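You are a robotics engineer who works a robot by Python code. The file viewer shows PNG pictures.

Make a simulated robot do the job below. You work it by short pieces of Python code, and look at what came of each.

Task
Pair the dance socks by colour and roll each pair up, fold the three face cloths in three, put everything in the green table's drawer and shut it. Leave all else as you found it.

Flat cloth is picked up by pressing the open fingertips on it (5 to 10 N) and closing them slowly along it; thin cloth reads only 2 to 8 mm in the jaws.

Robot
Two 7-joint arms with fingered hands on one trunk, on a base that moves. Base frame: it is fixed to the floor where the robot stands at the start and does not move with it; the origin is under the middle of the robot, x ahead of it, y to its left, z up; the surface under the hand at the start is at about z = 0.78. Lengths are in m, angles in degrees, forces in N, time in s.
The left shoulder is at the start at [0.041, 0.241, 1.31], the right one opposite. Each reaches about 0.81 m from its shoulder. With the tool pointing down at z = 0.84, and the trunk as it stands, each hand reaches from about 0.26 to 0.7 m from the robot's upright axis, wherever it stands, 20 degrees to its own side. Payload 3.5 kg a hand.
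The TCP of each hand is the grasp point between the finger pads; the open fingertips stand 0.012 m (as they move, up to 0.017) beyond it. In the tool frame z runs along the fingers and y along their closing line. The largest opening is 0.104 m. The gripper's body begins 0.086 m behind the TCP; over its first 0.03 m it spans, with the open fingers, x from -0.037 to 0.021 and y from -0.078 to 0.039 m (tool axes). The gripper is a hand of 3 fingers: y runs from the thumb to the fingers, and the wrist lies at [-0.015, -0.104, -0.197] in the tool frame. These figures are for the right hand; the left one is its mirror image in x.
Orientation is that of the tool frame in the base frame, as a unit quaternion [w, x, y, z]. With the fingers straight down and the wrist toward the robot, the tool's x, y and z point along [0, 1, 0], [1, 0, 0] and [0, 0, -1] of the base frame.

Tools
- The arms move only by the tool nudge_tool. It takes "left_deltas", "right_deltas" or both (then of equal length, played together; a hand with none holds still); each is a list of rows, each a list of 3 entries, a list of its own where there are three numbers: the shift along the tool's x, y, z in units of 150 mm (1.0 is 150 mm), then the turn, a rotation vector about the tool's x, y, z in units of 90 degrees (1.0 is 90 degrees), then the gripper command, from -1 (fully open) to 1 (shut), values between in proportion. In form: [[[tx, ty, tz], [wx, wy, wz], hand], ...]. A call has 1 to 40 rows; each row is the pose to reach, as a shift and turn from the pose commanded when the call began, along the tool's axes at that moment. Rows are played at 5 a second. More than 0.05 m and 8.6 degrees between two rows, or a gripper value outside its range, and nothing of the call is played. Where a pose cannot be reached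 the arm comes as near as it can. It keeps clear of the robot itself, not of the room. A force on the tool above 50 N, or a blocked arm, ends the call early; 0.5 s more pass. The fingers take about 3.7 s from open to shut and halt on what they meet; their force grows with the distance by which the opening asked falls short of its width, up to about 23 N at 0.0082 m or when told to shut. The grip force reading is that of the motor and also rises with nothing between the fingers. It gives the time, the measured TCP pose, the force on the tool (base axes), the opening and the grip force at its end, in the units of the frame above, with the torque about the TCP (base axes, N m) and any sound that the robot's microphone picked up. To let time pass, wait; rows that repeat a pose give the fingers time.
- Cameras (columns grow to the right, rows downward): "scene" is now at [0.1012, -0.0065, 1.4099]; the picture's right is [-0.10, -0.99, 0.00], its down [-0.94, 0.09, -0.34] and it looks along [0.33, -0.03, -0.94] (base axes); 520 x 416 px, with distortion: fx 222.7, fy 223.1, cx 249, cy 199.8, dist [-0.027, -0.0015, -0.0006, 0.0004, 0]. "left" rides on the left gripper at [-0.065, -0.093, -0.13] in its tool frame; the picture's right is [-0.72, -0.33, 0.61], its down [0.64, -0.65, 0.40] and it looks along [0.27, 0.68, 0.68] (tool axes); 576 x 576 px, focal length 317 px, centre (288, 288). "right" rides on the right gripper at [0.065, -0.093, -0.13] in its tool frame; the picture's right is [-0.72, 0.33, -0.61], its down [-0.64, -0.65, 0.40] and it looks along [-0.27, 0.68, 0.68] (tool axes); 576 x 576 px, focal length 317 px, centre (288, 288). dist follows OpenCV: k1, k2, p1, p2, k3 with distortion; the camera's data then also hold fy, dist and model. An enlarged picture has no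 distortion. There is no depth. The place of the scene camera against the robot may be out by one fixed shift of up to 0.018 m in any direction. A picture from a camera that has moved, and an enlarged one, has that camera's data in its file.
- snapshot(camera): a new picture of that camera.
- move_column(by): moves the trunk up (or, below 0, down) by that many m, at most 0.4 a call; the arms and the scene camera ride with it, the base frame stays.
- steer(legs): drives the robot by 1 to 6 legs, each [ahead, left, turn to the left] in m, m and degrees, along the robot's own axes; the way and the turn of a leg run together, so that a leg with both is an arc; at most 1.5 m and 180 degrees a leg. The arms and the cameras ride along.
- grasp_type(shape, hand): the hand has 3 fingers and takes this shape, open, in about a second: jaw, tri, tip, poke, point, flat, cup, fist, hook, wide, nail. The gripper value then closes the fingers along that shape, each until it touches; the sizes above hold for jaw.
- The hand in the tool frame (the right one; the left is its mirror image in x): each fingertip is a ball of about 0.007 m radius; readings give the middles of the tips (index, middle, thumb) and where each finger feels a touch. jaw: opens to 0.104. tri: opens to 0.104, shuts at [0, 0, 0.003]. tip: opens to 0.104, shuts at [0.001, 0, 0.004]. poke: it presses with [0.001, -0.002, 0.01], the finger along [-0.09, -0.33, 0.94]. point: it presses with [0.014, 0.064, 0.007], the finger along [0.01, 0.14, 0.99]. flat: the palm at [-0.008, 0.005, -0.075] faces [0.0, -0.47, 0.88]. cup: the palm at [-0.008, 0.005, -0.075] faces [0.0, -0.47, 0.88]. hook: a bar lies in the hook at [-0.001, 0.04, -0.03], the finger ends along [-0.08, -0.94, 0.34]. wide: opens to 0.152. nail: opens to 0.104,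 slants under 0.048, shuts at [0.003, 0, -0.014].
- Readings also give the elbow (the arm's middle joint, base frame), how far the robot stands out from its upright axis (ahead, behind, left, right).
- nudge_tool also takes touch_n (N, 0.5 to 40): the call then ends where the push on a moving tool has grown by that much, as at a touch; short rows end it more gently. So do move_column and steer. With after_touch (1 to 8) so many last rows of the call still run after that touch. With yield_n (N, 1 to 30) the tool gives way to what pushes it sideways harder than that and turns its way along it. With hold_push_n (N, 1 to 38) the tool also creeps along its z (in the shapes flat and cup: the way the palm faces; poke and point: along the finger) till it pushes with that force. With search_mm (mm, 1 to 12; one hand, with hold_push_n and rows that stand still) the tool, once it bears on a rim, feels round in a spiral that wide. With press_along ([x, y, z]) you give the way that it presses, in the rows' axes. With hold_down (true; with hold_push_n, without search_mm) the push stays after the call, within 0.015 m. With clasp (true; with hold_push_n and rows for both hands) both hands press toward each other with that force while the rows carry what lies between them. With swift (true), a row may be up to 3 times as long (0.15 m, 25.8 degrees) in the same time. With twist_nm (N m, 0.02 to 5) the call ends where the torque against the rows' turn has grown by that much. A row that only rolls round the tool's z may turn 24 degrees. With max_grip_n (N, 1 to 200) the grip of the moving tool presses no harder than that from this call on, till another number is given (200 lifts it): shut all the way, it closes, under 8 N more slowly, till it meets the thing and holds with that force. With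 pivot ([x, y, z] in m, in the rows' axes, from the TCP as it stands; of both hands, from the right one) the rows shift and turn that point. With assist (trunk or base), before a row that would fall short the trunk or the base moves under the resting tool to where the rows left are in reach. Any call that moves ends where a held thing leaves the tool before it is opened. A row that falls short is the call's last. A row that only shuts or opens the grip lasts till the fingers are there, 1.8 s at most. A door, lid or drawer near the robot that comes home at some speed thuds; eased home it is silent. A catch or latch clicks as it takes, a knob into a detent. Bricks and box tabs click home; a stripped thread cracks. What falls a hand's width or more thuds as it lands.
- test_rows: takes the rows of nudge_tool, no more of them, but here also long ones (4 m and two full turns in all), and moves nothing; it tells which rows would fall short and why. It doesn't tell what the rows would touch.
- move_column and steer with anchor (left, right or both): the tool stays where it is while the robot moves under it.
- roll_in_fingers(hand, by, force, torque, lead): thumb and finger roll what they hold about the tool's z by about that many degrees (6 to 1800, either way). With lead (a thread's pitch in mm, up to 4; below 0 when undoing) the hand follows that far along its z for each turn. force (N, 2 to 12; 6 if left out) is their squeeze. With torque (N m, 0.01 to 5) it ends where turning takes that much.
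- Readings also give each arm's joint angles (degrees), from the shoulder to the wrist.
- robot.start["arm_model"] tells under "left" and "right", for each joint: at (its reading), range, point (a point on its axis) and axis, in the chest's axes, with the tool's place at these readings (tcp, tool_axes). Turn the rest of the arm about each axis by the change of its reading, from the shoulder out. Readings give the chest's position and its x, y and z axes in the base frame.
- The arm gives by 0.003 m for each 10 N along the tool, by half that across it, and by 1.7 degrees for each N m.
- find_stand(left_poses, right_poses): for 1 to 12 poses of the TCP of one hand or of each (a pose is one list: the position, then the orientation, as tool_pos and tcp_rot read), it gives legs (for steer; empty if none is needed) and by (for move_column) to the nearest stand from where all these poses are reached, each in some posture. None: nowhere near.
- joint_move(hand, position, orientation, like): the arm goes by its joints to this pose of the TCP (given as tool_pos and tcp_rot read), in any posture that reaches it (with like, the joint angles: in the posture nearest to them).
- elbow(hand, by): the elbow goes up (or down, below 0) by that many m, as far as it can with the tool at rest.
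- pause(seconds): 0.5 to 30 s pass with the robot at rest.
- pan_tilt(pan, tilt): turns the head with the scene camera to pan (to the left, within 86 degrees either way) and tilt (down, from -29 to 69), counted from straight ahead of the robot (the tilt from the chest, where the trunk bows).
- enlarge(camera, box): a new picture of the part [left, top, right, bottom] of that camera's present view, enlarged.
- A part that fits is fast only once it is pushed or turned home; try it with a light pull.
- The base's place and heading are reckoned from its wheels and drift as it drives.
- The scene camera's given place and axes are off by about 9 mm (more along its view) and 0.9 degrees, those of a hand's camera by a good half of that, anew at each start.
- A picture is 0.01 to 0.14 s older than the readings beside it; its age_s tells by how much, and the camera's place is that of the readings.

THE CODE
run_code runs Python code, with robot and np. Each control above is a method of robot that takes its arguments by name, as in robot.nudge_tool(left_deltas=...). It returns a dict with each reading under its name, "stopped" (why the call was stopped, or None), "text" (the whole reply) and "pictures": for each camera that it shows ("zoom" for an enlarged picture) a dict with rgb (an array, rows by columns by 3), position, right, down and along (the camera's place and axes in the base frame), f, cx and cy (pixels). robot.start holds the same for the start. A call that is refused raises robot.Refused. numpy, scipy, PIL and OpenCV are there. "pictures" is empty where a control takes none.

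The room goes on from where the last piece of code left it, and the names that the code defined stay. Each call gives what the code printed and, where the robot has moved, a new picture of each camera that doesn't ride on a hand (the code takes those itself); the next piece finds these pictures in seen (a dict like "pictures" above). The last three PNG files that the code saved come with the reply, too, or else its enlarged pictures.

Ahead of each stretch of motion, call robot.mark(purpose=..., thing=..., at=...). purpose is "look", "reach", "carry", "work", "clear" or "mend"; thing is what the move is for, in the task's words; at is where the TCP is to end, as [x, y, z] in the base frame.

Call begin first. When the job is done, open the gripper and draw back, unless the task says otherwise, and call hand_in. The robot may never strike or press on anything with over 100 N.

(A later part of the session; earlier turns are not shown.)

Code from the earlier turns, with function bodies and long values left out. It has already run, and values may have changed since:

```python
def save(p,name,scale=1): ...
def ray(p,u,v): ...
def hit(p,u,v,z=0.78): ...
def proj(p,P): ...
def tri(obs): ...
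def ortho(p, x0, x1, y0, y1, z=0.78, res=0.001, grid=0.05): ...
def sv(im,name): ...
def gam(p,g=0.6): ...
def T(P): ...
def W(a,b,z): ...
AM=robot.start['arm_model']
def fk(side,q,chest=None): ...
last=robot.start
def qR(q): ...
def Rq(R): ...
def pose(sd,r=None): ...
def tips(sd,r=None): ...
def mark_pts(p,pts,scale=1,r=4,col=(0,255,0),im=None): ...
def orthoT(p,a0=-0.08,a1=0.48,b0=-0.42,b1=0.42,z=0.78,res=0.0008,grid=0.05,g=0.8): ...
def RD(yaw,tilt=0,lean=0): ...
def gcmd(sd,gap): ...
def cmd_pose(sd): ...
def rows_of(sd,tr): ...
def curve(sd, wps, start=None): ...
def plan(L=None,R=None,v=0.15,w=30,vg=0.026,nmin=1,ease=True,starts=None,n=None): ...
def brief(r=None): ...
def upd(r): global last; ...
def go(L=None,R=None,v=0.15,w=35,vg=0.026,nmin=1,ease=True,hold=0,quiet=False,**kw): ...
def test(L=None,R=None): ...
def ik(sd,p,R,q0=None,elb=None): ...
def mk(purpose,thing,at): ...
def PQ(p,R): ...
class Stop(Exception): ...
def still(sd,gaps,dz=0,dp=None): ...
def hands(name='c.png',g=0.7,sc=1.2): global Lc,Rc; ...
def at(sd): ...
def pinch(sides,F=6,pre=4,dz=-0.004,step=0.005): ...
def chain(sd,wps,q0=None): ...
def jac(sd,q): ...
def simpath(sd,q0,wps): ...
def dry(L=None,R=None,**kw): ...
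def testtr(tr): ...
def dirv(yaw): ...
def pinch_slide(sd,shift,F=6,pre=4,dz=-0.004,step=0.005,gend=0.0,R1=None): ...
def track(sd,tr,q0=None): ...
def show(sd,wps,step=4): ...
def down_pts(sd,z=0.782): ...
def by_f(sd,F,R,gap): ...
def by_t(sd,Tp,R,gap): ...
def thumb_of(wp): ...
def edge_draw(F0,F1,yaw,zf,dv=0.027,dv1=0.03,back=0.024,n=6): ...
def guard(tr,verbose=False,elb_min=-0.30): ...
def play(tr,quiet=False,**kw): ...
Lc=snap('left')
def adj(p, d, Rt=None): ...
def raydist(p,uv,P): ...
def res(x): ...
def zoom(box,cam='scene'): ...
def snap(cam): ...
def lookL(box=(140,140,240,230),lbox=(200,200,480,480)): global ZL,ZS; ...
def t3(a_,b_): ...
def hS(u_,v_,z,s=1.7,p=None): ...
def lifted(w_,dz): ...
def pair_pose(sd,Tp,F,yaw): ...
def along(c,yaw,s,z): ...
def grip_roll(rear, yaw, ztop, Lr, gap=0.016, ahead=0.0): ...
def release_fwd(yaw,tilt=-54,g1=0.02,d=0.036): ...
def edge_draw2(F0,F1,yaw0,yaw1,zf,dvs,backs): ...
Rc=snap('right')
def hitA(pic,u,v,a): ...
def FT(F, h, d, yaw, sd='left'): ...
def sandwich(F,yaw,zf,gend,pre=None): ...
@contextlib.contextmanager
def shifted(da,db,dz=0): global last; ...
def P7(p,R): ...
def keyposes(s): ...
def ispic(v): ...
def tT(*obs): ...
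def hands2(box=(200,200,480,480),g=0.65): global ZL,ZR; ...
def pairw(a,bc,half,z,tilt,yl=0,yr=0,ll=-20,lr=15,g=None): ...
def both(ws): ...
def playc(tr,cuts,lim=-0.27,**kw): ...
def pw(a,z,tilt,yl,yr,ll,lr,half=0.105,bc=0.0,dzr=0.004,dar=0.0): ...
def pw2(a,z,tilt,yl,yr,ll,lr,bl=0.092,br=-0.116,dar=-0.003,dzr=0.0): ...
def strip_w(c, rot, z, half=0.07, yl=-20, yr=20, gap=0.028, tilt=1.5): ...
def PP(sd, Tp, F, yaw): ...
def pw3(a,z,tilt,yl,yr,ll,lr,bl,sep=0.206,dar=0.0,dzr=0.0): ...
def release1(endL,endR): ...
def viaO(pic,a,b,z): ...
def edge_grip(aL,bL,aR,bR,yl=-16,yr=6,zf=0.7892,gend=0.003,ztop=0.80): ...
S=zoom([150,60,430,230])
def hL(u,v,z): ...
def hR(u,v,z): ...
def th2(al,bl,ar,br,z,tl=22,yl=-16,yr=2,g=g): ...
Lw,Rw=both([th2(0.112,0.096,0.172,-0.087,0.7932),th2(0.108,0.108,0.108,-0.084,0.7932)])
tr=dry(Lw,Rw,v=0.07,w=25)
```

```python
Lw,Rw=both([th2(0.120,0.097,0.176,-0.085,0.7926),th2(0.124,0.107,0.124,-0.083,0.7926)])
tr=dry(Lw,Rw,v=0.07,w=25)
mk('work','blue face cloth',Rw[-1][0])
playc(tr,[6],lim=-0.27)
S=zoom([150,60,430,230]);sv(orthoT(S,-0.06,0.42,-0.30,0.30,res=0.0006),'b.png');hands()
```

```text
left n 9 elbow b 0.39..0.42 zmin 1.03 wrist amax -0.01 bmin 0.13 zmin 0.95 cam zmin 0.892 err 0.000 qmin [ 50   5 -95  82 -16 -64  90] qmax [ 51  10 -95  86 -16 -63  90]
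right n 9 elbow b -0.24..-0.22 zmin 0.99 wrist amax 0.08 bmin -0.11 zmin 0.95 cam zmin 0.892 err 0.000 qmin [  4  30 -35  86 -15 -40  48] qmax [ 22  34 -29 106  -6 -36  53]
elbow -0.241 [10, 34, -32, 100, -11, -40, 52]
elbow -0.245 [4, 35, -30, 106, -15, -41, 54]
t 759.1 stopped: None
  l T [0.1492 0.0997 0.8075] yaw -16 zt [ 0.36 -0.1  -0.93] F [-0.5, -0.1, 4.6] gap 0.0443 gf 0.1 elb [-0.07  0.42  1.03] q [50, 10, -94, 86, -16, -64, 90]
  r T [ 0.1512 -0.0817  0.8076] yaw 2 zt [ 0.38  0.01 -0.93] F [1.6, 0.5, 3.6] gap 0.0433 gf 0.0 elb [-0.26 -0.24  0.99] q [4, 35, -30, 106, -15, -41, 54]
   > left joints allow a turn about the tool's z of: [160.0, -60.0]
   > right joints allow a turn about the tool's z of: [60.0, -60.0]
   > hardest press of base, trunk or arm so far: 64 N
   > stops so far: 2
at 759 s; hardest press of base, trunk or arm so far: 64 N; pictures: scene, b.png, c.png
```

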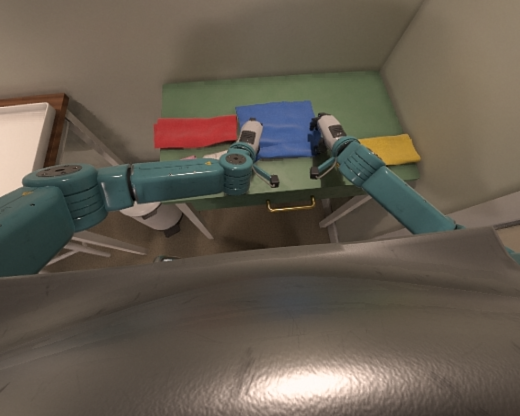

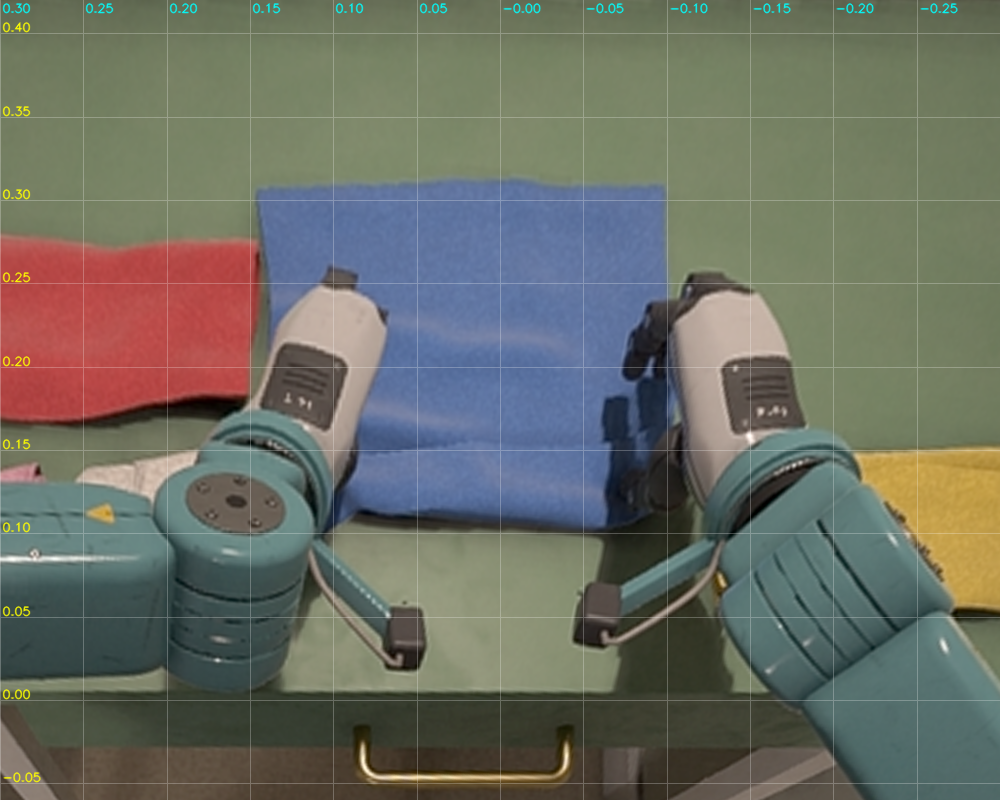

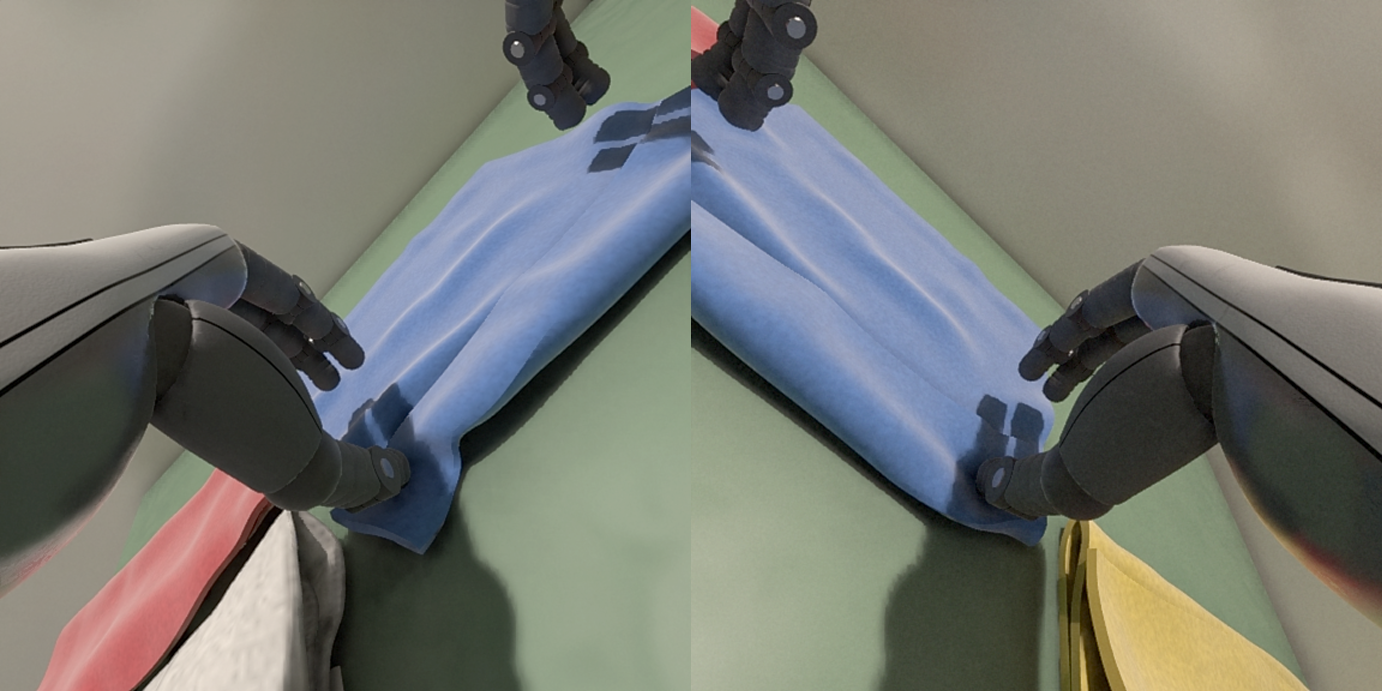

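```python
mk('work','blue face cloth',W(0.04,-0.082,0.808))
r=upd(robot.steer(legs=[[-0.113,0,0]]));brief()
print([l for l in r['text'].split('\n') if l.startswith(('robot x','chest'))])
print([T(tips(s)[2]).round(4) for s in('left','right')])
S=zoom([200,60,380,204]);sv(orthoT(S,-0.08,0.30,-0.24,0.26,res=0.0005),'b.png');hands()
```

```text
t 761.0 stopped: None
  l T [0.0342 0.1015 0.8081] yaw -15 zt [ 0.36 -0.1  -0.93] F [-1.1, 2.3, 4.4] gap 0.0458 gf 0.1 elb [-0.18  0.42  1.03] q [50, 10, -94, 86, -16, -64, 90]
  r T [ 0.0344 -0.0813  0.8076] yaw 2 zt [ 0.37  0.01 -0.93] F [-2.9, 1.6, 3.4] gap 0.0447 gf 0.2 elb [-0.37 -0.25  0.99] q [4, 35, -30, 107, -15, -41, 54]
   > hardest press of base, trunk or arm so far: 64 N
   > stops so far: 2
['robot x, y, heading: [-0.1282, 0.1698, -10.1]', 'chest position: [-0.0963, 0.1645, 1.2508]', 'chest axes: [[0.9805, -0.1727, -0.0933], [0.1735, 0.9848, -0.0002], [0.0919, -0.016, 0.9956]]']
[array([0.0071, 0.1091, 0.7934]), array([ 0.0062, -0.0825,  0.7924])]
at 761 s; hardest press of base, trunk or arm so far: 64 N; pictures: scene, b.png, c.png
```

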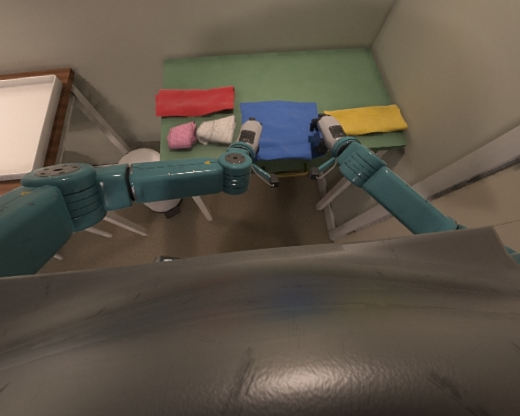

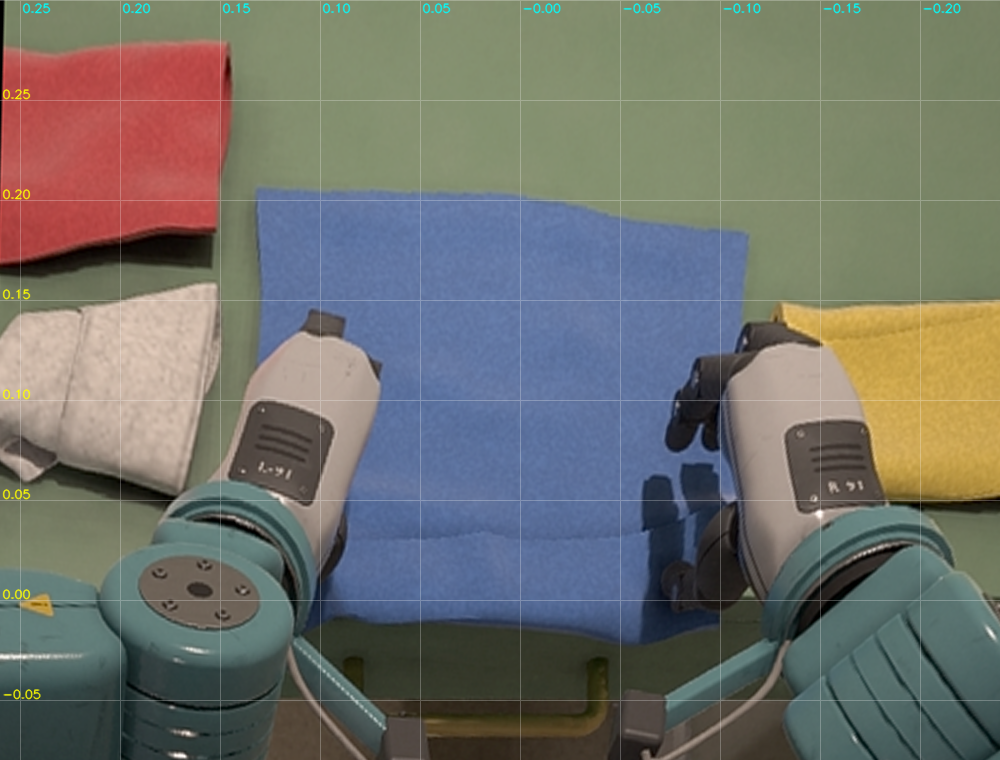

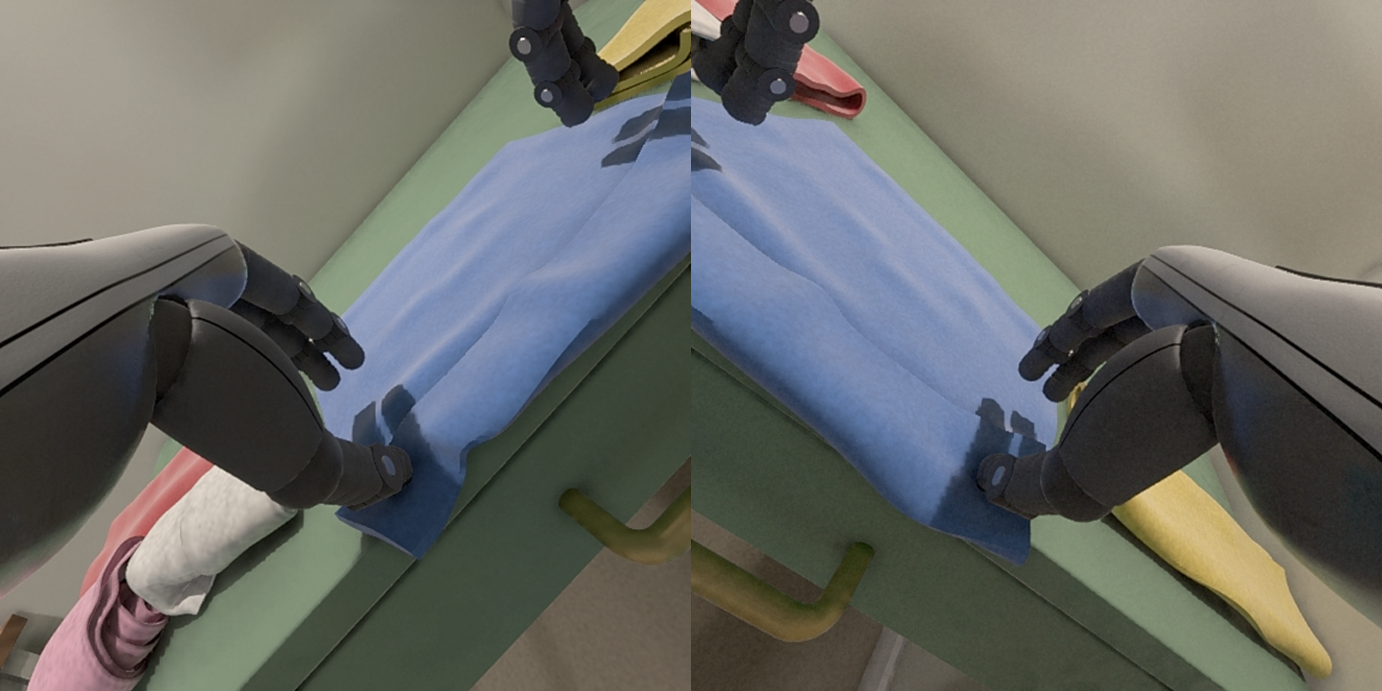

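```python
HL0,HR0,HS0=Lc,Rc,S
def f2(al,ar,z,tl,bl=0.094,br=-0.083,yl=-16,yr=2,g=0.046): return by_f('left',W(al,bl,z),RD(yl,tl),g),by_f('right',W(ar,br,z),RD(yr,tl),g)
Lw,Rw=both([f2(0.065,0.066,0.7975,5),f2(0.063,0.063,0.7888,-3),f2(0.014,0.018,0.7888,-3)])
tr=dry(Lw,Rw,v=0.06,w=22);testtr(tr)
for x in track('right',tr['right'])[::2]: print(x[0].round().astype(int),x[1].round(2),round(x[2],4))
```

```text
left n 11 elbow b 0.39..0.42 zmin 1.04 wrist amax -0.06 bmin 0.14 zmin 0.96 cam zmin 0.897 err 0.000 qmin [ 51   5 -94  76 -13 -70  69] qmax [ 58  10 -89  86  22 -63  88]
right n 11 elbow b -0.27..-0.25 zmin 1.00 wrist amax -0.06 bmin -0.10 zmin 0.96 cam zmin 0.896 err 0.000 qmin [  6  36 -38 101 -11 -65  40] qmax [ 22  41 -31 110  18 -43  52]
every row is in reach
[  6  36 -31 107 -11 -43  52] [-0.36 -0.25  1.  ] 0.0
[ 12  37 -34 106   1 -51  47] [-0.34 -0.26  1.  ] 0.0
[ 19  37 -37 103  12 -59  42] [-0.31 -0.25  1.01] 0.0
[ 22  37 -38 101  18 -64  40] [-0.3  -0.25  1.01] 0.0
[ 18  39 -37 105  17 -64  41] [-0.31 -0.26  1.01] 0.0
[ 15  41 -37 110  15 -65  44] [-0.33 -0.27  1.02] 0.0
at 761 s; hardest press of base, trunk or arm so far: 64 N; pictures: scene
```

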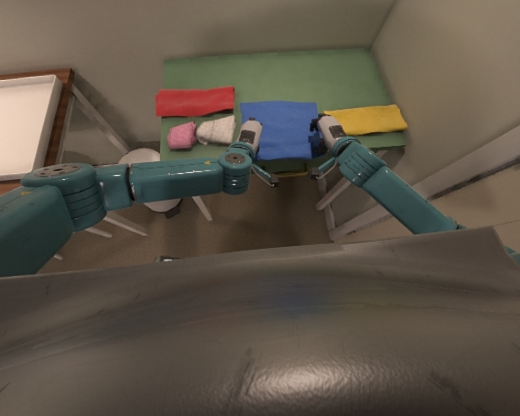

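```python
Lw,Rw=both([f2(0.065,0.066,0.7975,5,yr=-2),f2(0.063,0.063,0.7888,-3,yr=-4),f2(0.014,0.018,0.7888,-3,yr=-4)])
tr=dry(Lw,Rw,v=0.06,w=22)
mk('work','blue face cloth',Rw[-1][0])
playc(tr,[7],lim=-0.28)
print([T(tips(s)[0]).round(4) for s in('left','right')])
S=zoom([200,60,380,204]);save(gam(S,0.8),'b.png',1.7);hands()
```

```text
left n 11 elbow b 0.39..0.42 zmin 1.04 wrist amax -0.05 bmin 0.14 zmin 0.96 cam zmin 0.897 err 0.000 qmin [ 51   5 -94  76 -13 -70  69] qmax [ 58  10 -89  86  22 -63  88]
right n 11 elbow b -0.25..-0.24 zmin 0.99 wrist amax -0.06 bmin -0.10 zmin 0.96 cam zmin 0.896 err 0.000 qmin [  6  33 -35 101 -12 -69  43] qmax [ 20  37 -31 110  13 -43  52]
elbow -0.235 [20, 33, -34, 102, 12, -68, 43]
elbow -0.25 [13, 36, -33, 110, 10, -70, 46]
t 764.7 stopped: None
  l T [-0.0152  0.1011  0.7958] yaw -16 zt [-0.05  0.01 -1.  ] F [1.5, -0.4, 4.1] gap 0.0462 gf 0.0 elb [-0.16  0.41  1.05] q [55, 8, -91, 87, 17, -70, 74]
  r T [-0.011  -0.0785  0.7955] yaw -4 zt [-0.05  0.   -1.  ] F [1.1, 0.5, 3.9] gap 0.047 gf 0.1 elb [-0.33 -0.25  1.  ] q [13, 36, -33, 110, 10, -70, 46]
   > left joints allow a turn about the tool's z of: [50.0, -60.0]
   > right joints allow a turn about the tool's z of: [100.0, -210.0]
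   > hardest press of base, trunk or arm so far: 64 N
   > stops so far: 2
[array([0.0113, 0.0872, 0.7908]), array([ 0.0184, -0.0743,  0.79  ])]
at 765 s; hardest press of base, trunk or arm so far: 64 N; pictures: scene, b.png, c.png
```

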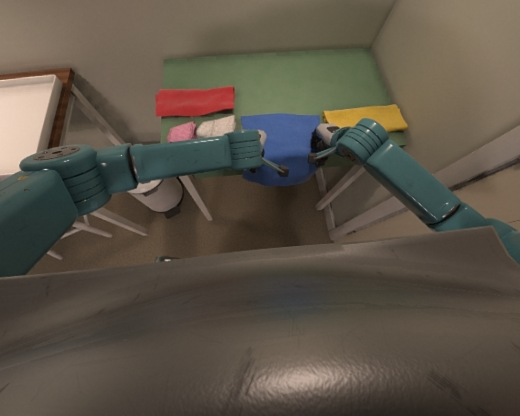

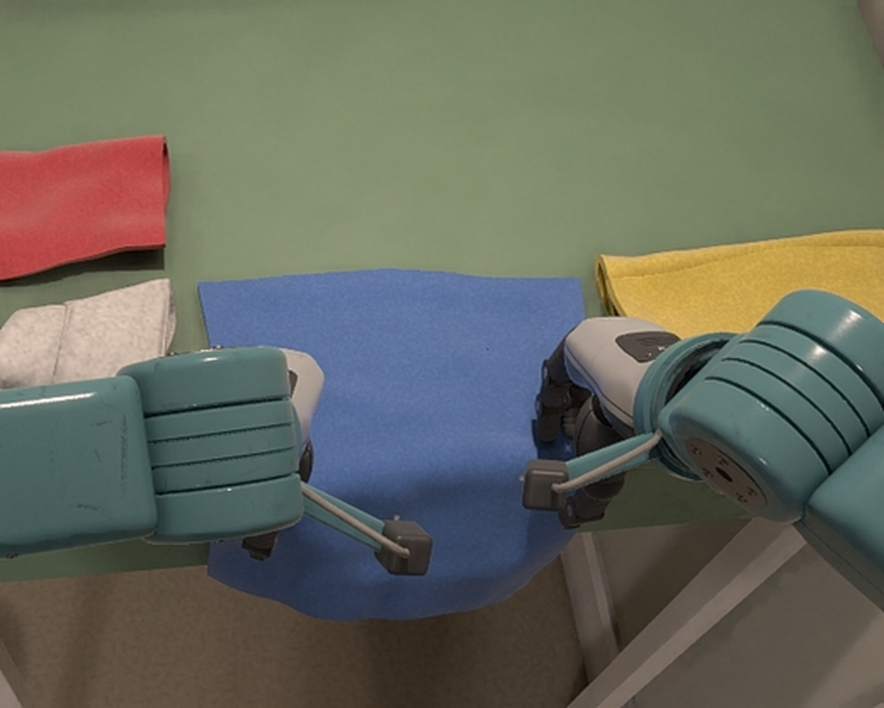

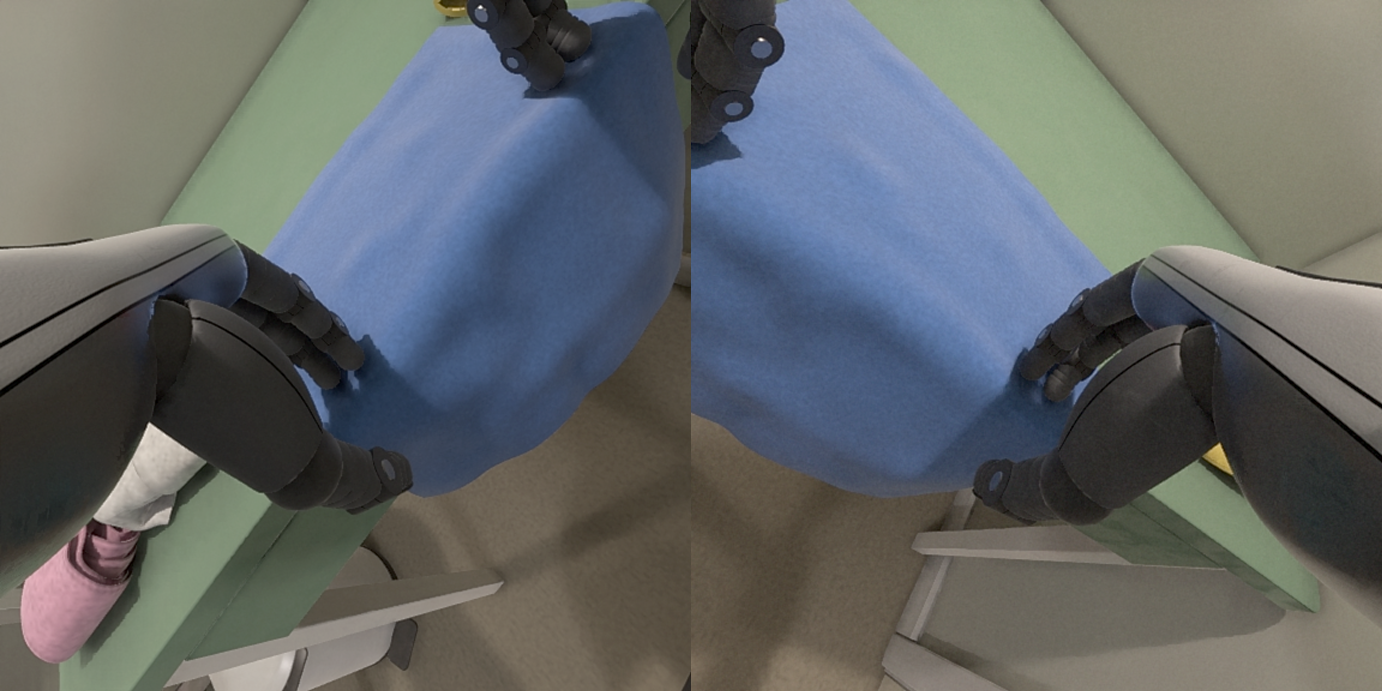

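```python
Lw,Rw=both([f2(0.118,0.122,0.7888,-4,yr=-4,bl=0.096,br=-0.083)])
tr=dry(Lw,Rw,v=0.06,w=22)
mk('work','blue face cloth',Rw[-1][0])
play(tr)
S=zoom([200,60,380,204]);sv(orthoT(S,-0.08,0.30,-0.24,0.26,res=0.0005),'b.png');hands()
```

```text
left n 10 elbow b 0.36..0.41 zmin 1.05 wrist amax 0.01 bmin 0.14 zmin 1.00 cam zmin 0.929 err 0.000 qmin [ 55  -1 -90  58  18 -70  58] qmax [ 61   8 -87  86  30 -55  73]
right n 10 elbow b -0.25..-0.21 zmin 1.00 wrist amax 0.00 bmin -0.09 zmin 1.00 cam zmin 0.929 err 0.000 qmin [ 14  27 -35  86  10 -69  37] qmax [ 30  36 -33 109  17 -65  46]
t 767.8 stopped: None
  l T [0.0877 0.1013 0.7959] yaw -16 zt [-0.07  0.02 -1.  ] F [-1.5, 1.2, 5.4] gap 0.046 gf 0.1 elb [-0.14  0.36  1.08] q [61, -1, -86, 58, 30, -55, 58]
  r T [ 0.0909 -0.078   0.7957] yaw -4 zt [-0.07  0.   -1.  ] F [-1.8, 1.0, 5.2] gap 0.0475 gf 0.0 elb [-0.25 -0.21  1.01] q [31, 27, -36, 86, 17, -66, 37]
   > left joints allow a turn about the tool's z of: [30.0, -40.0]
   > right joints allow a turn about the tool's z of: [100.0, -90.0]
   > hardest press of base, trunk or arm so far: 64 N
   > stops so far: 2
at 768 s; hardest press of base, trunk or arm so far: 64 N; pictures: scene, b.png, c.png
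```

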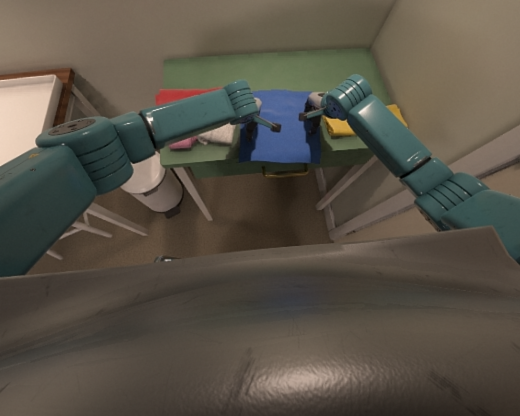

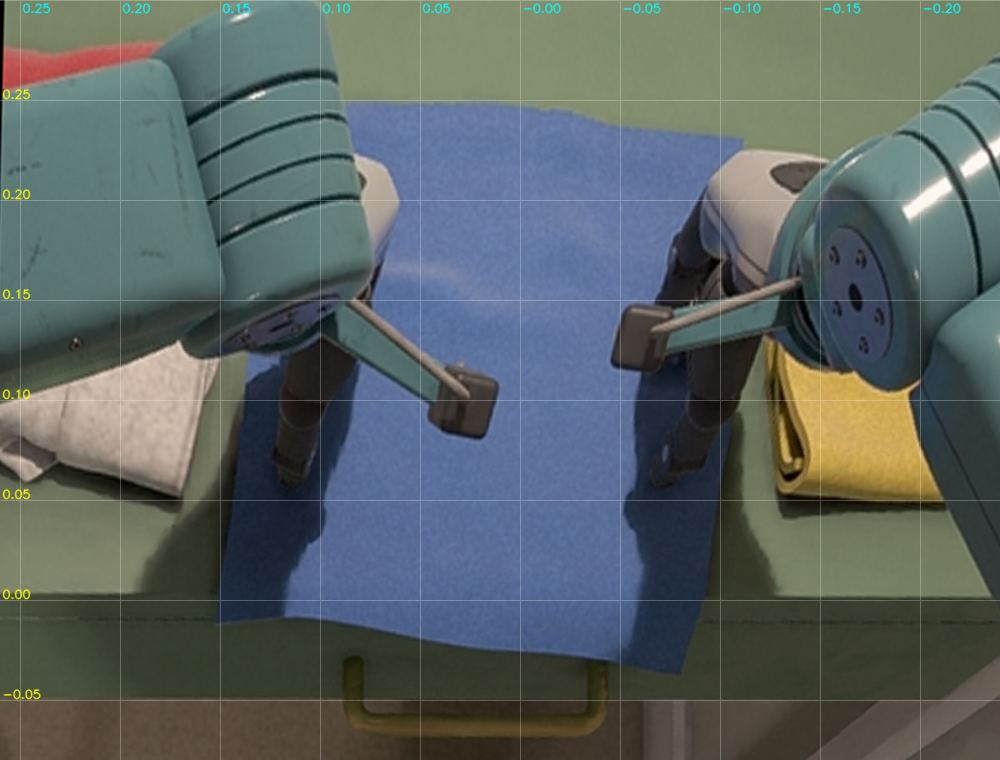

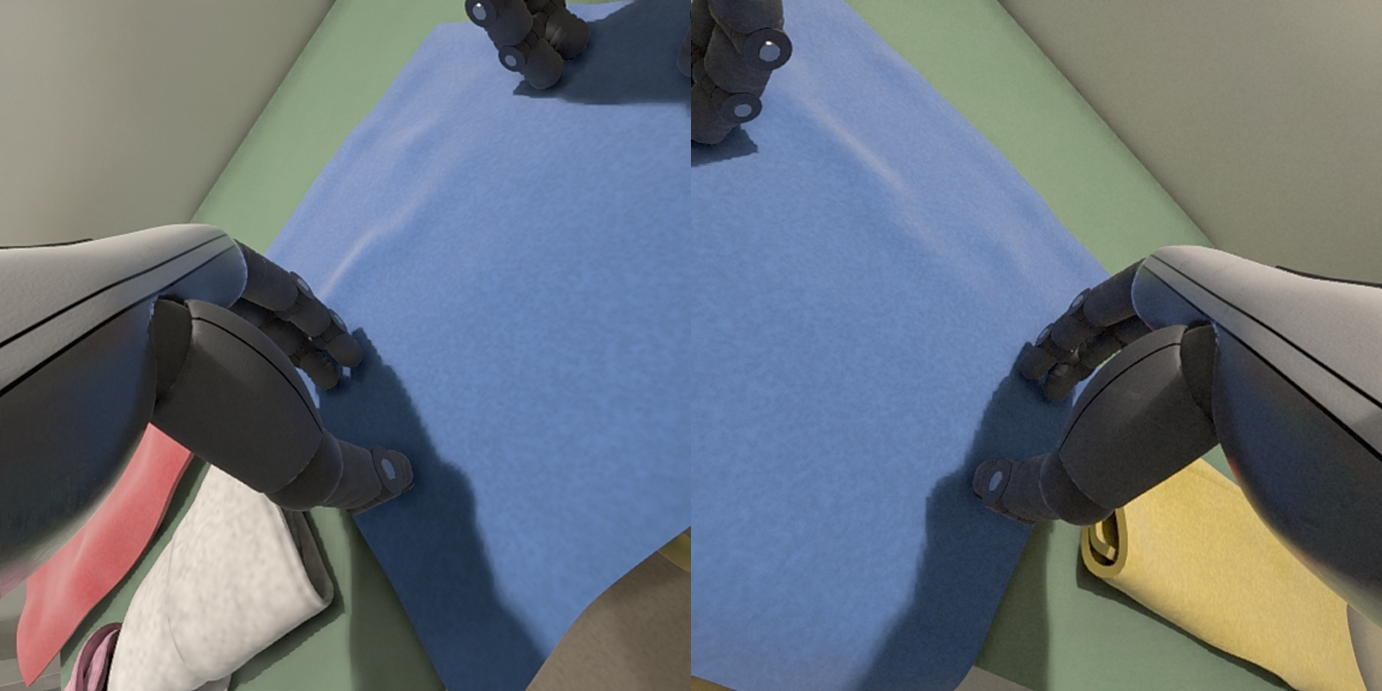

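```python
Lw,Rw=both([f2(0.121,0.147,0.7888,-4,yr=-3,bl=0.095,br=-0.083)])
mk('work','blue face cloth',Rw[-1][0])
play(dry(Lw,Rw,v=0.05,w=22),quiet=True)
Lw,Rw=both([f2(0.119,0.145,0.806,-2,yr=-3,bl=0.095,br=-0.083),f2(0.07,0.08,0.838,13,yr=1,bl=0.105,br=-0.078,g=0.052),
            (FT(W(0.022,0.112,0.83),0.064,0.028,-16,'left'),FT(W(0.022,-0.074,0.83),0.064,0.028,4,'right'))])
tr=dry(Lw,Rw,v=[0.06,0.11,0.11],w=25)
mk('reach','blue face cloth',Rw[-1][0])
playc(tr,[6],lim=-0.28)
S=zoom([200,60,380,204]);sv(orthoT(S,-0.08,0.30,-0.24,0.26,res=0.0005),'b.png');hands()
```

```text
left n 4 elbow b 0.36..0.36 zmin 1.08 wrist amax 0.01 bmin 0.14 zmin 1.00 cam zmin 0.930 err 0.000 qmin [ 61  -1 -86  57  30 -55  57] qmax [ 61  -1 -86  58  31 -54  58]
right n 4 elbow b -0.21..-0.20 zmin 1.01 wrist amax 0.03 bmin -0.09 zmin 1.00 cam zmin 0.930 err 0.000 qmin [ 31  25 -36  78  17 -65  33] qmax [ 35  27 -36  85  19 -63  36]
left n 9 elbow b 0.37..0.45 zmin 1.02 wrist amax 0.01 bmin 0.14 zmin 0.96 cam zmin 0.901 err 0.000 qmin [ 47  -1 -96  59 -21 -71  58] qmax [ 62  16 -86  99  30 -55  90]
right n 9 elbow b -0.26..-0.20 zmin 1.00 wrist amax 0.02 bmin -0.10 zmin 0.96 cam zmin 0.901 err 0.000 qmin [ -6  26 -36  80 -20 -64  34] qmax [ 35  38 -27 116  18 -40  55]
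elbow -0.256 [11, 37, -32, 112, 0, -55, 48]
elbow -0.257 [-6, 37, -27, 116, -20, -40, 56]
t 773.4 stopped: None
  l T [-0.0098  0.1194  0.8188] yaw -16 zt [ 0.38 -0.11 -0.92] F [1.3, 1.2, 1.1] gap 0.0529 gf 0.0 elb [-0.19  0.45  1.03] q [48, 16, -97, 99, -21, -71, 91]
  r T [-0.0103 -0.0742  0.8199] yaw 4 zt [ 0.4   0.03 -0.92] F [0.3, 1.2, -0.8] gap 0.0529 gf 0.1 elb [-0.41 -0.26  1.  ] q [-6, 37, -27, 116, -20, -40, 56]
   > left joints allow a turn about the tool's z of: [190.0, -70.0]
   > right joints allow a turn about the tool's z of: [60.0, -60.0]
   > hardest press of base, trunk or arm so far: 64 N
   > stops so far: 2
at 773 s; hardest press of base, trunk or arm so far: 64 N; pictures: scene, b.png, c.png
```

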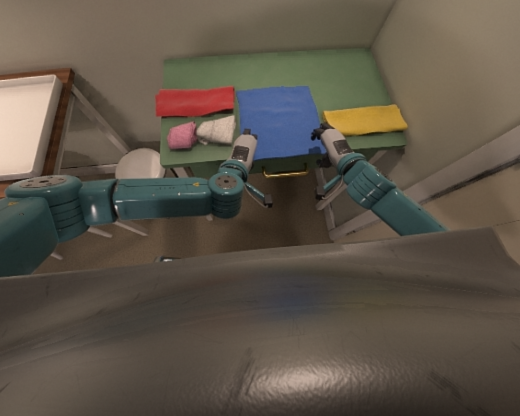

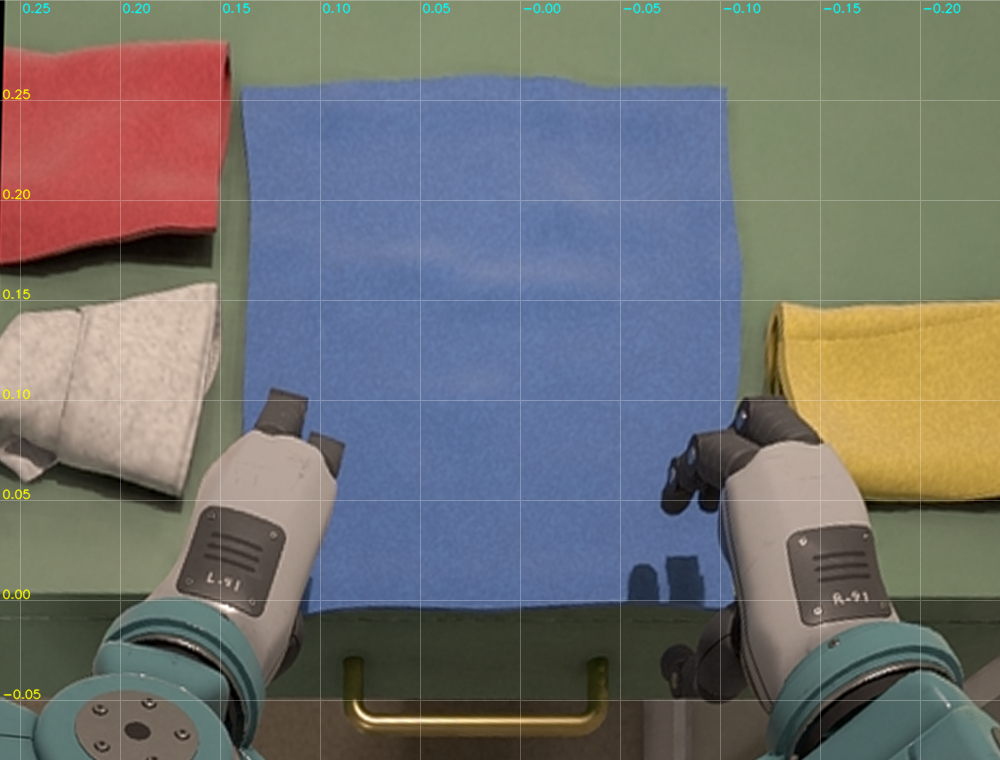

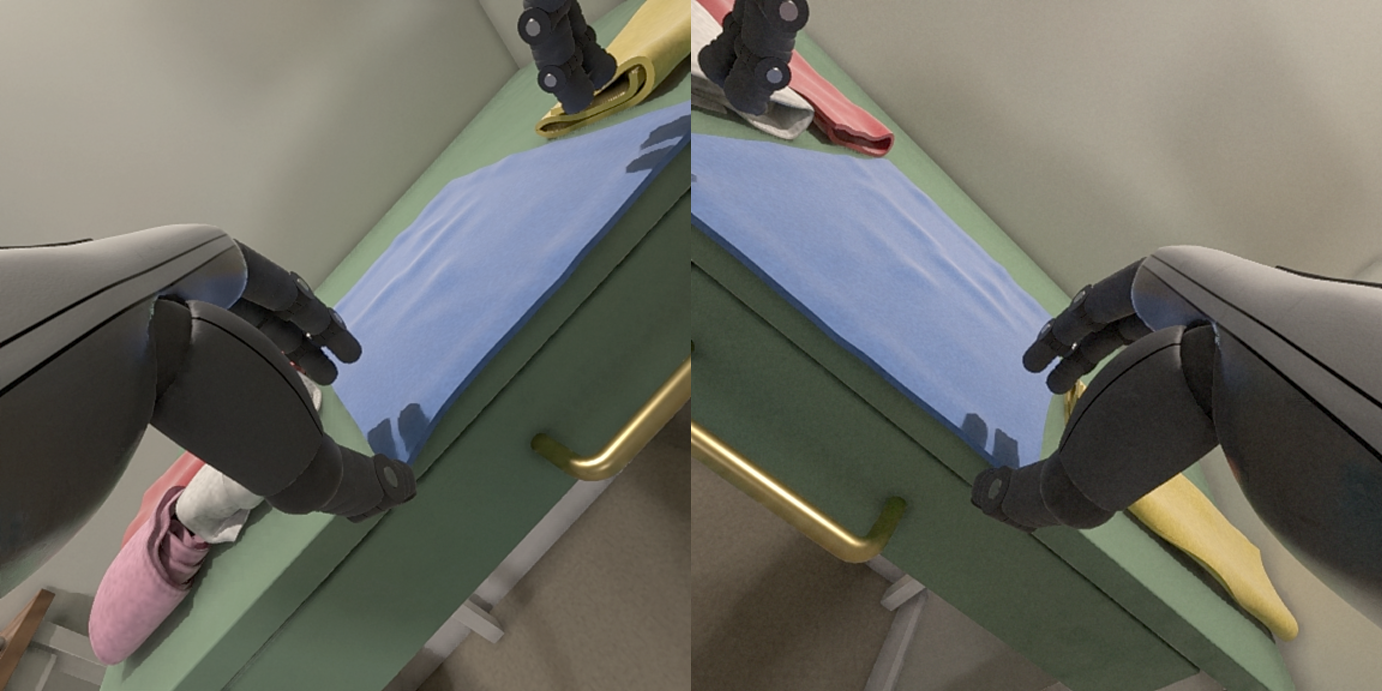

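```python
HL1,HR1,HS1=Lc,Rc,S
eg=edge_grip(0.018,0.109,0.019,-0.078,yl=-16,yr=4)
tr=dry(eg['left'][1:],eg['right'][1:],v=[0.06,0.03,0.035,0.05,0.05,0.05],w=25)
for sd in tr: tr[sd]+=[tr[sd][-1]]*2
print([ (round(x[0][5]),x[1][1].round(3)) for x in track('right',tr['right'])])
mk('reach','blue face cloth',eg['right'][-1][0])
playc(tr,[9],lim=-0.285,max_grip_n=14)
hands2()
```

```text
left n 17 elbow b 0.42..0.45 zmin 0.99 wrist amax -0.18 bmin 0.18 zmin 0.84 cam zmin 0.800 err 0.000 qmin [  38   10 -105   76  -59  -72   92] qmax [ 47  16 -97  97 -23 -67 117]
right n 17 elbow b -0.25..-0.06 zmin 0.96 wrist amax -0.19 bmin -0.11 zmin 0.85 cam zmin 0.806 err 0.000 qmin [-19  -6 -26  95 -62 -38  56] qmax [ -7  36  10 114 -23  17  67]
[(-38, np.float64(-0.252)), (-34, np.float64(-0.242)), (-29, np.float64(-0.231)), (-27, np.float64(-0.223)), (-26, np.float64(-0.219)), (-19, np.float64(-0.196)), (-7, np.float64(-0.152)), (0, np.float64(-0.12)), (7, np.float64(-0.094)), (13, np.float64(-0.074)), (17, np.float64(-0.061)), (15, np.float64(-0.065)), (14, np.float64(-0.07)), (12, np.float64(-0.075)), (10, np.float64(-0.082)), (8, np.float64(-0.089)), (7, np.float64(-0.094)), (7, np.float64(-0.094)), (7, np.float64(-0.094))]
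elbow -0.088 [-18, 0, 4, 98, -65, 8, 65]
elbow -0.133 [-17, 9, -5, 99, 40, 4, -33]
t 780.2 stopped: None
  l T [-0.0099  0.1089  0.7885] yaw -16 zt [ 0.69 -0.2  -0.69] F [0.2, 0.9, 3.3] gap 0.0 gf 13.9 elb [-0.23  0.42  0.99] q [38, 10, -103, 78, -58, -71, 115]
  r T [-0.0104 -0.0758  0.7869] yaw 4 zt [ 0.67  0.05 -0.74] F [-0.1, 1.6, -0.3] gap 0.0 gf 14.1 elb [-0.48 -0.13  0.96] q [-17, 9, -5, 99, 40, 4, -33]
   > left_mean force: [0.53, 0.91, 1.76]
   > right_mean force: [-0.09, 1.38, -0.01]
   > left joints allow a turn about the tool's z of: [120.0, -60.0]
   > right joints allow a turn about the tool's z of: [10.0, -120.0]
   > hardest press of base, trunk or arm so far: 64 N
   > stops so far: 2
at 780 s; hardest press of base, trunk or arm so far: 64 N; pictures: scene, c.png
```

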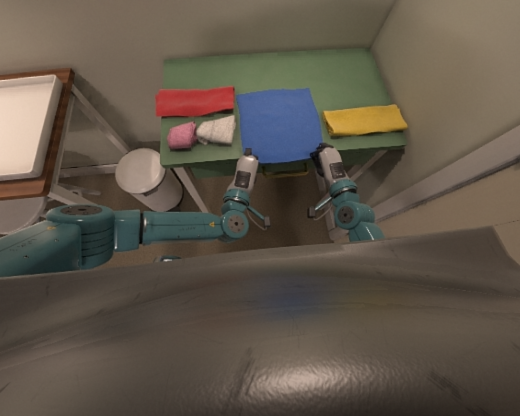

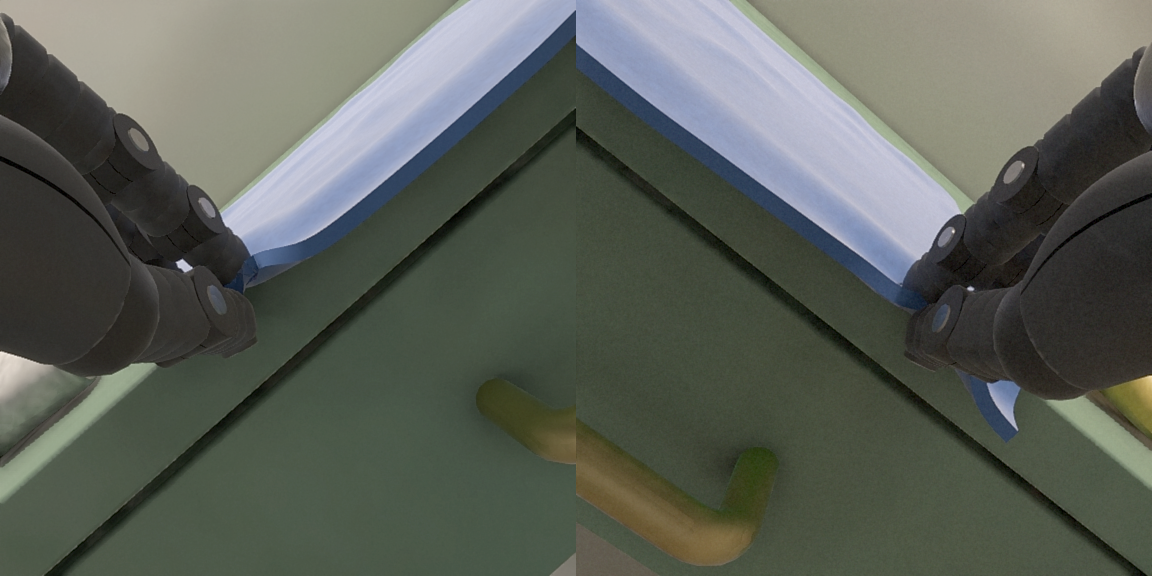

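```python
print([l for l in last['text'].split('\n') if 'fingertips' in l or 'touch' in l])
hands2((270,290,370,390),g=0.6)
S=zoom([200,60,380,204]);sv(orthoT(S,-0.08,0.30,-0.24,0.26,res=0.0005),'b.png')
print(AM['right']['range'],AM['left']['range'])
```

```text
['left_fingertips: [[-0.0073, 0.0052, 0.0049], [0.0104, 0.0057, 0.0055], [-0.0003, -0.009, 0.0044]]', 'right_fingertips: [[0.0067, 0.0036, 0.0038], [-0.0106, 0.0032, 0.0043], [-0.001, -0.008, 0.0035]]']
[[-66.0, 170.0], [-23.0, 147.0], [-147.0, 147.0], [2.0, 144.0], [-164.0, 164.0], [-115.0, 115.0], [-172.0, 172.0]] [[-66.0, 170.0], [-23.0, 147.0], [-147.0, 147.0], [2.0, 144.0], [-164.0, 164.0], [-115.0, 115.0], [-172.0, 172.0]]
at 781 s; hardest press of base, trunk or arm so far: 64 N; pictures: c.png, b.png
```

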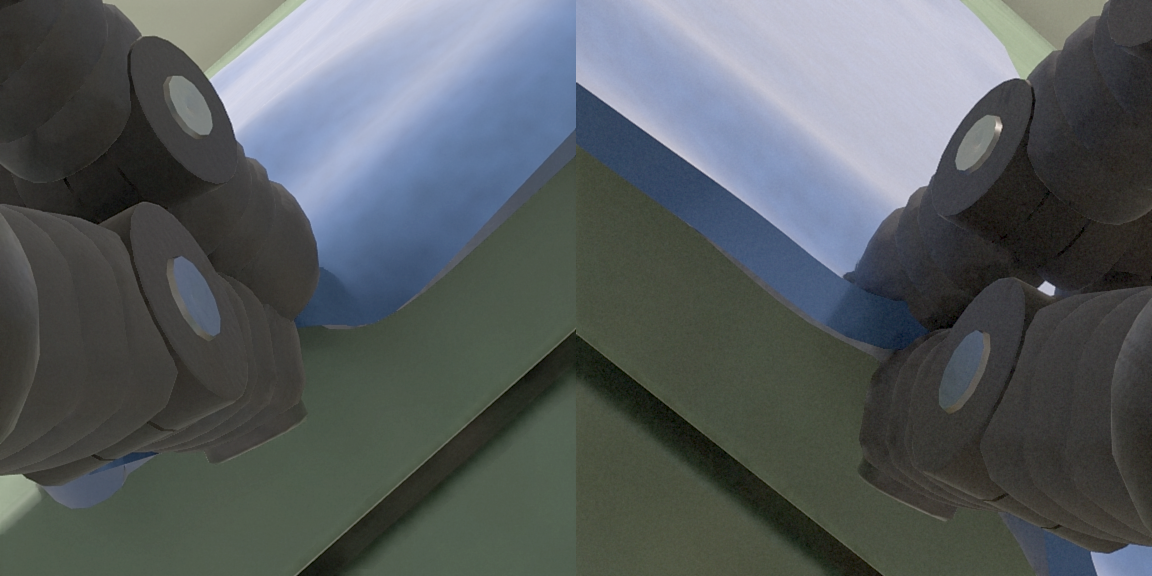

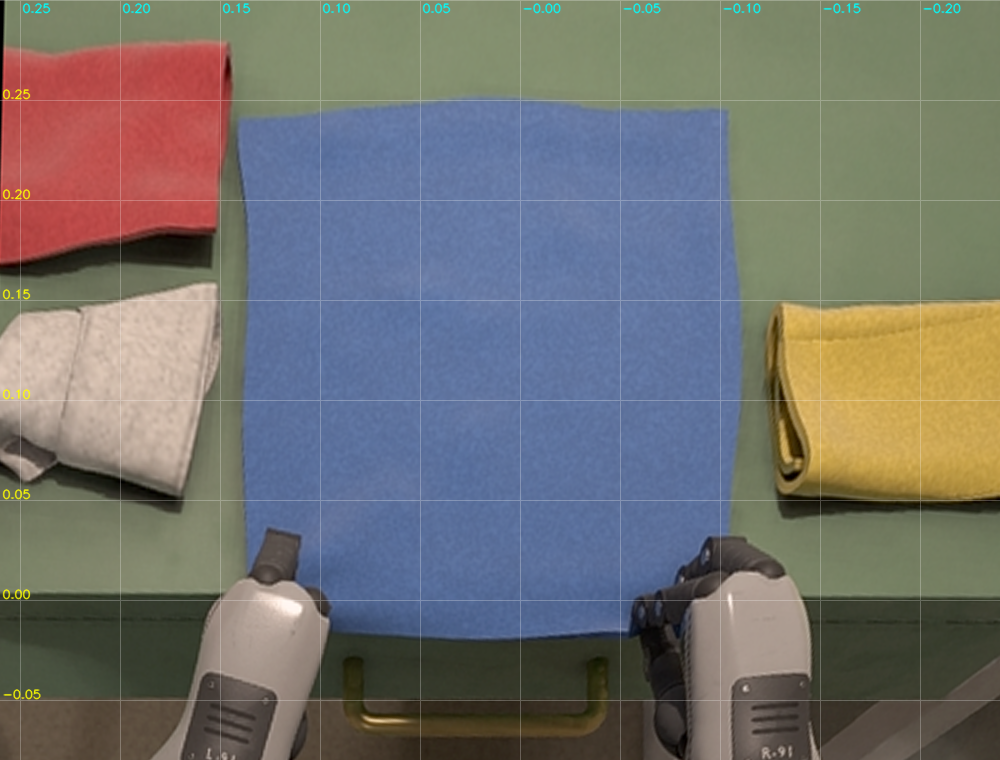

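```python
bl,sep=0.109,0.186
Lw,Rw=both([pw3(-0.004,0.811,36,-16,4,0,0,bl,sep)])
tr=dry(Lw,Rw,v=0.05,w=20)
print([ (x[0].round().astype(int).tolist(),x[1][1].round(3)) for x in track('right',tr['right'])])
hands2((200,200,480,480),g=0.6)
```

```text
left n 4 elbow b 0.43..0.44 zmin 0.99 wrist amax -0.19 bmin 0.18 zmin 0.86 cam zmin 0.820 err 0.000 qmin [  39   11 -102   80  -55  -71  101] qmax [ 43  14 -99  90 -41 -69 112]
right n 4 elbow b -0.12..-0.08 zmin 0.96 wrist amax -0.20 bmin -0.11 zmin 0.87 cam zmin 0.829 err 0.000 qmin [-18  -1  -3 100  34 -15 -35] qmax [-17   8   5 108  40   1 -33]
[([-17, 8, -3, 100, 40, 1, -33], np.float64(-0.124)), ([-18, 4, 0, 103, 38, -6, -35], np.float64(-0.108)), ([-17, 1, 3, 106, 36, -12, -35], np.float64(-0.092)), ([-17, -1, 5, 108, 34, -15, -35], np.float64(-0.083))]
at 781 s; hardest press of base, trunk or arm so far: 64 N; pictures: c.png
```

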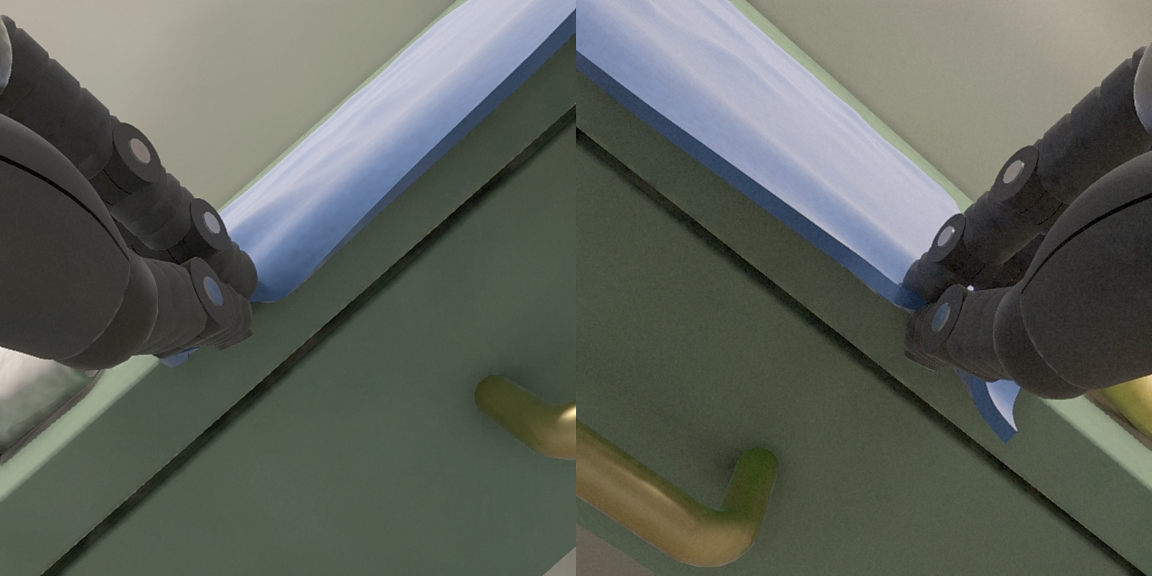

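```python
mk('work','blue face cloth',Rw[-1][0])
play(tr)
hands2((200,200,480,480),g=0.6)
```

```text
t 782.3 stopped: None
  l T [-0.0037  0.1094  0.8107] yaw -16 zt [ 0.56 -0.16 -0.81] F [0.6, 0.9, -0.3] gap 0.0 gf 13.6 elb [-0.21  0.44  1.01] q [44, 14, -100, 91, -40, -69, 101]
  r T [-0.0039 -0.0774  0.8108] yaw 4 zt [ 0.59  0.03 -0.81] F [0.0, 2.3, -0.8] gap 0.0 gf 14.3 elb [-0.48 -0.08  0.96] q [-17, -2, 6, 108, 36, -16, -38]
   > left joints allow a turn about the tool's z of: [330.0, -70.0]
   > right joints allow a turn about the tool's z of: [0.0, -300.0]
   > hardest press of base, trunk or arm so far: 64 N
   > stops so far: 2
at 782 s; hardest press of base, trunk or arm so far: 64 N; pictures: scene, c.png
```

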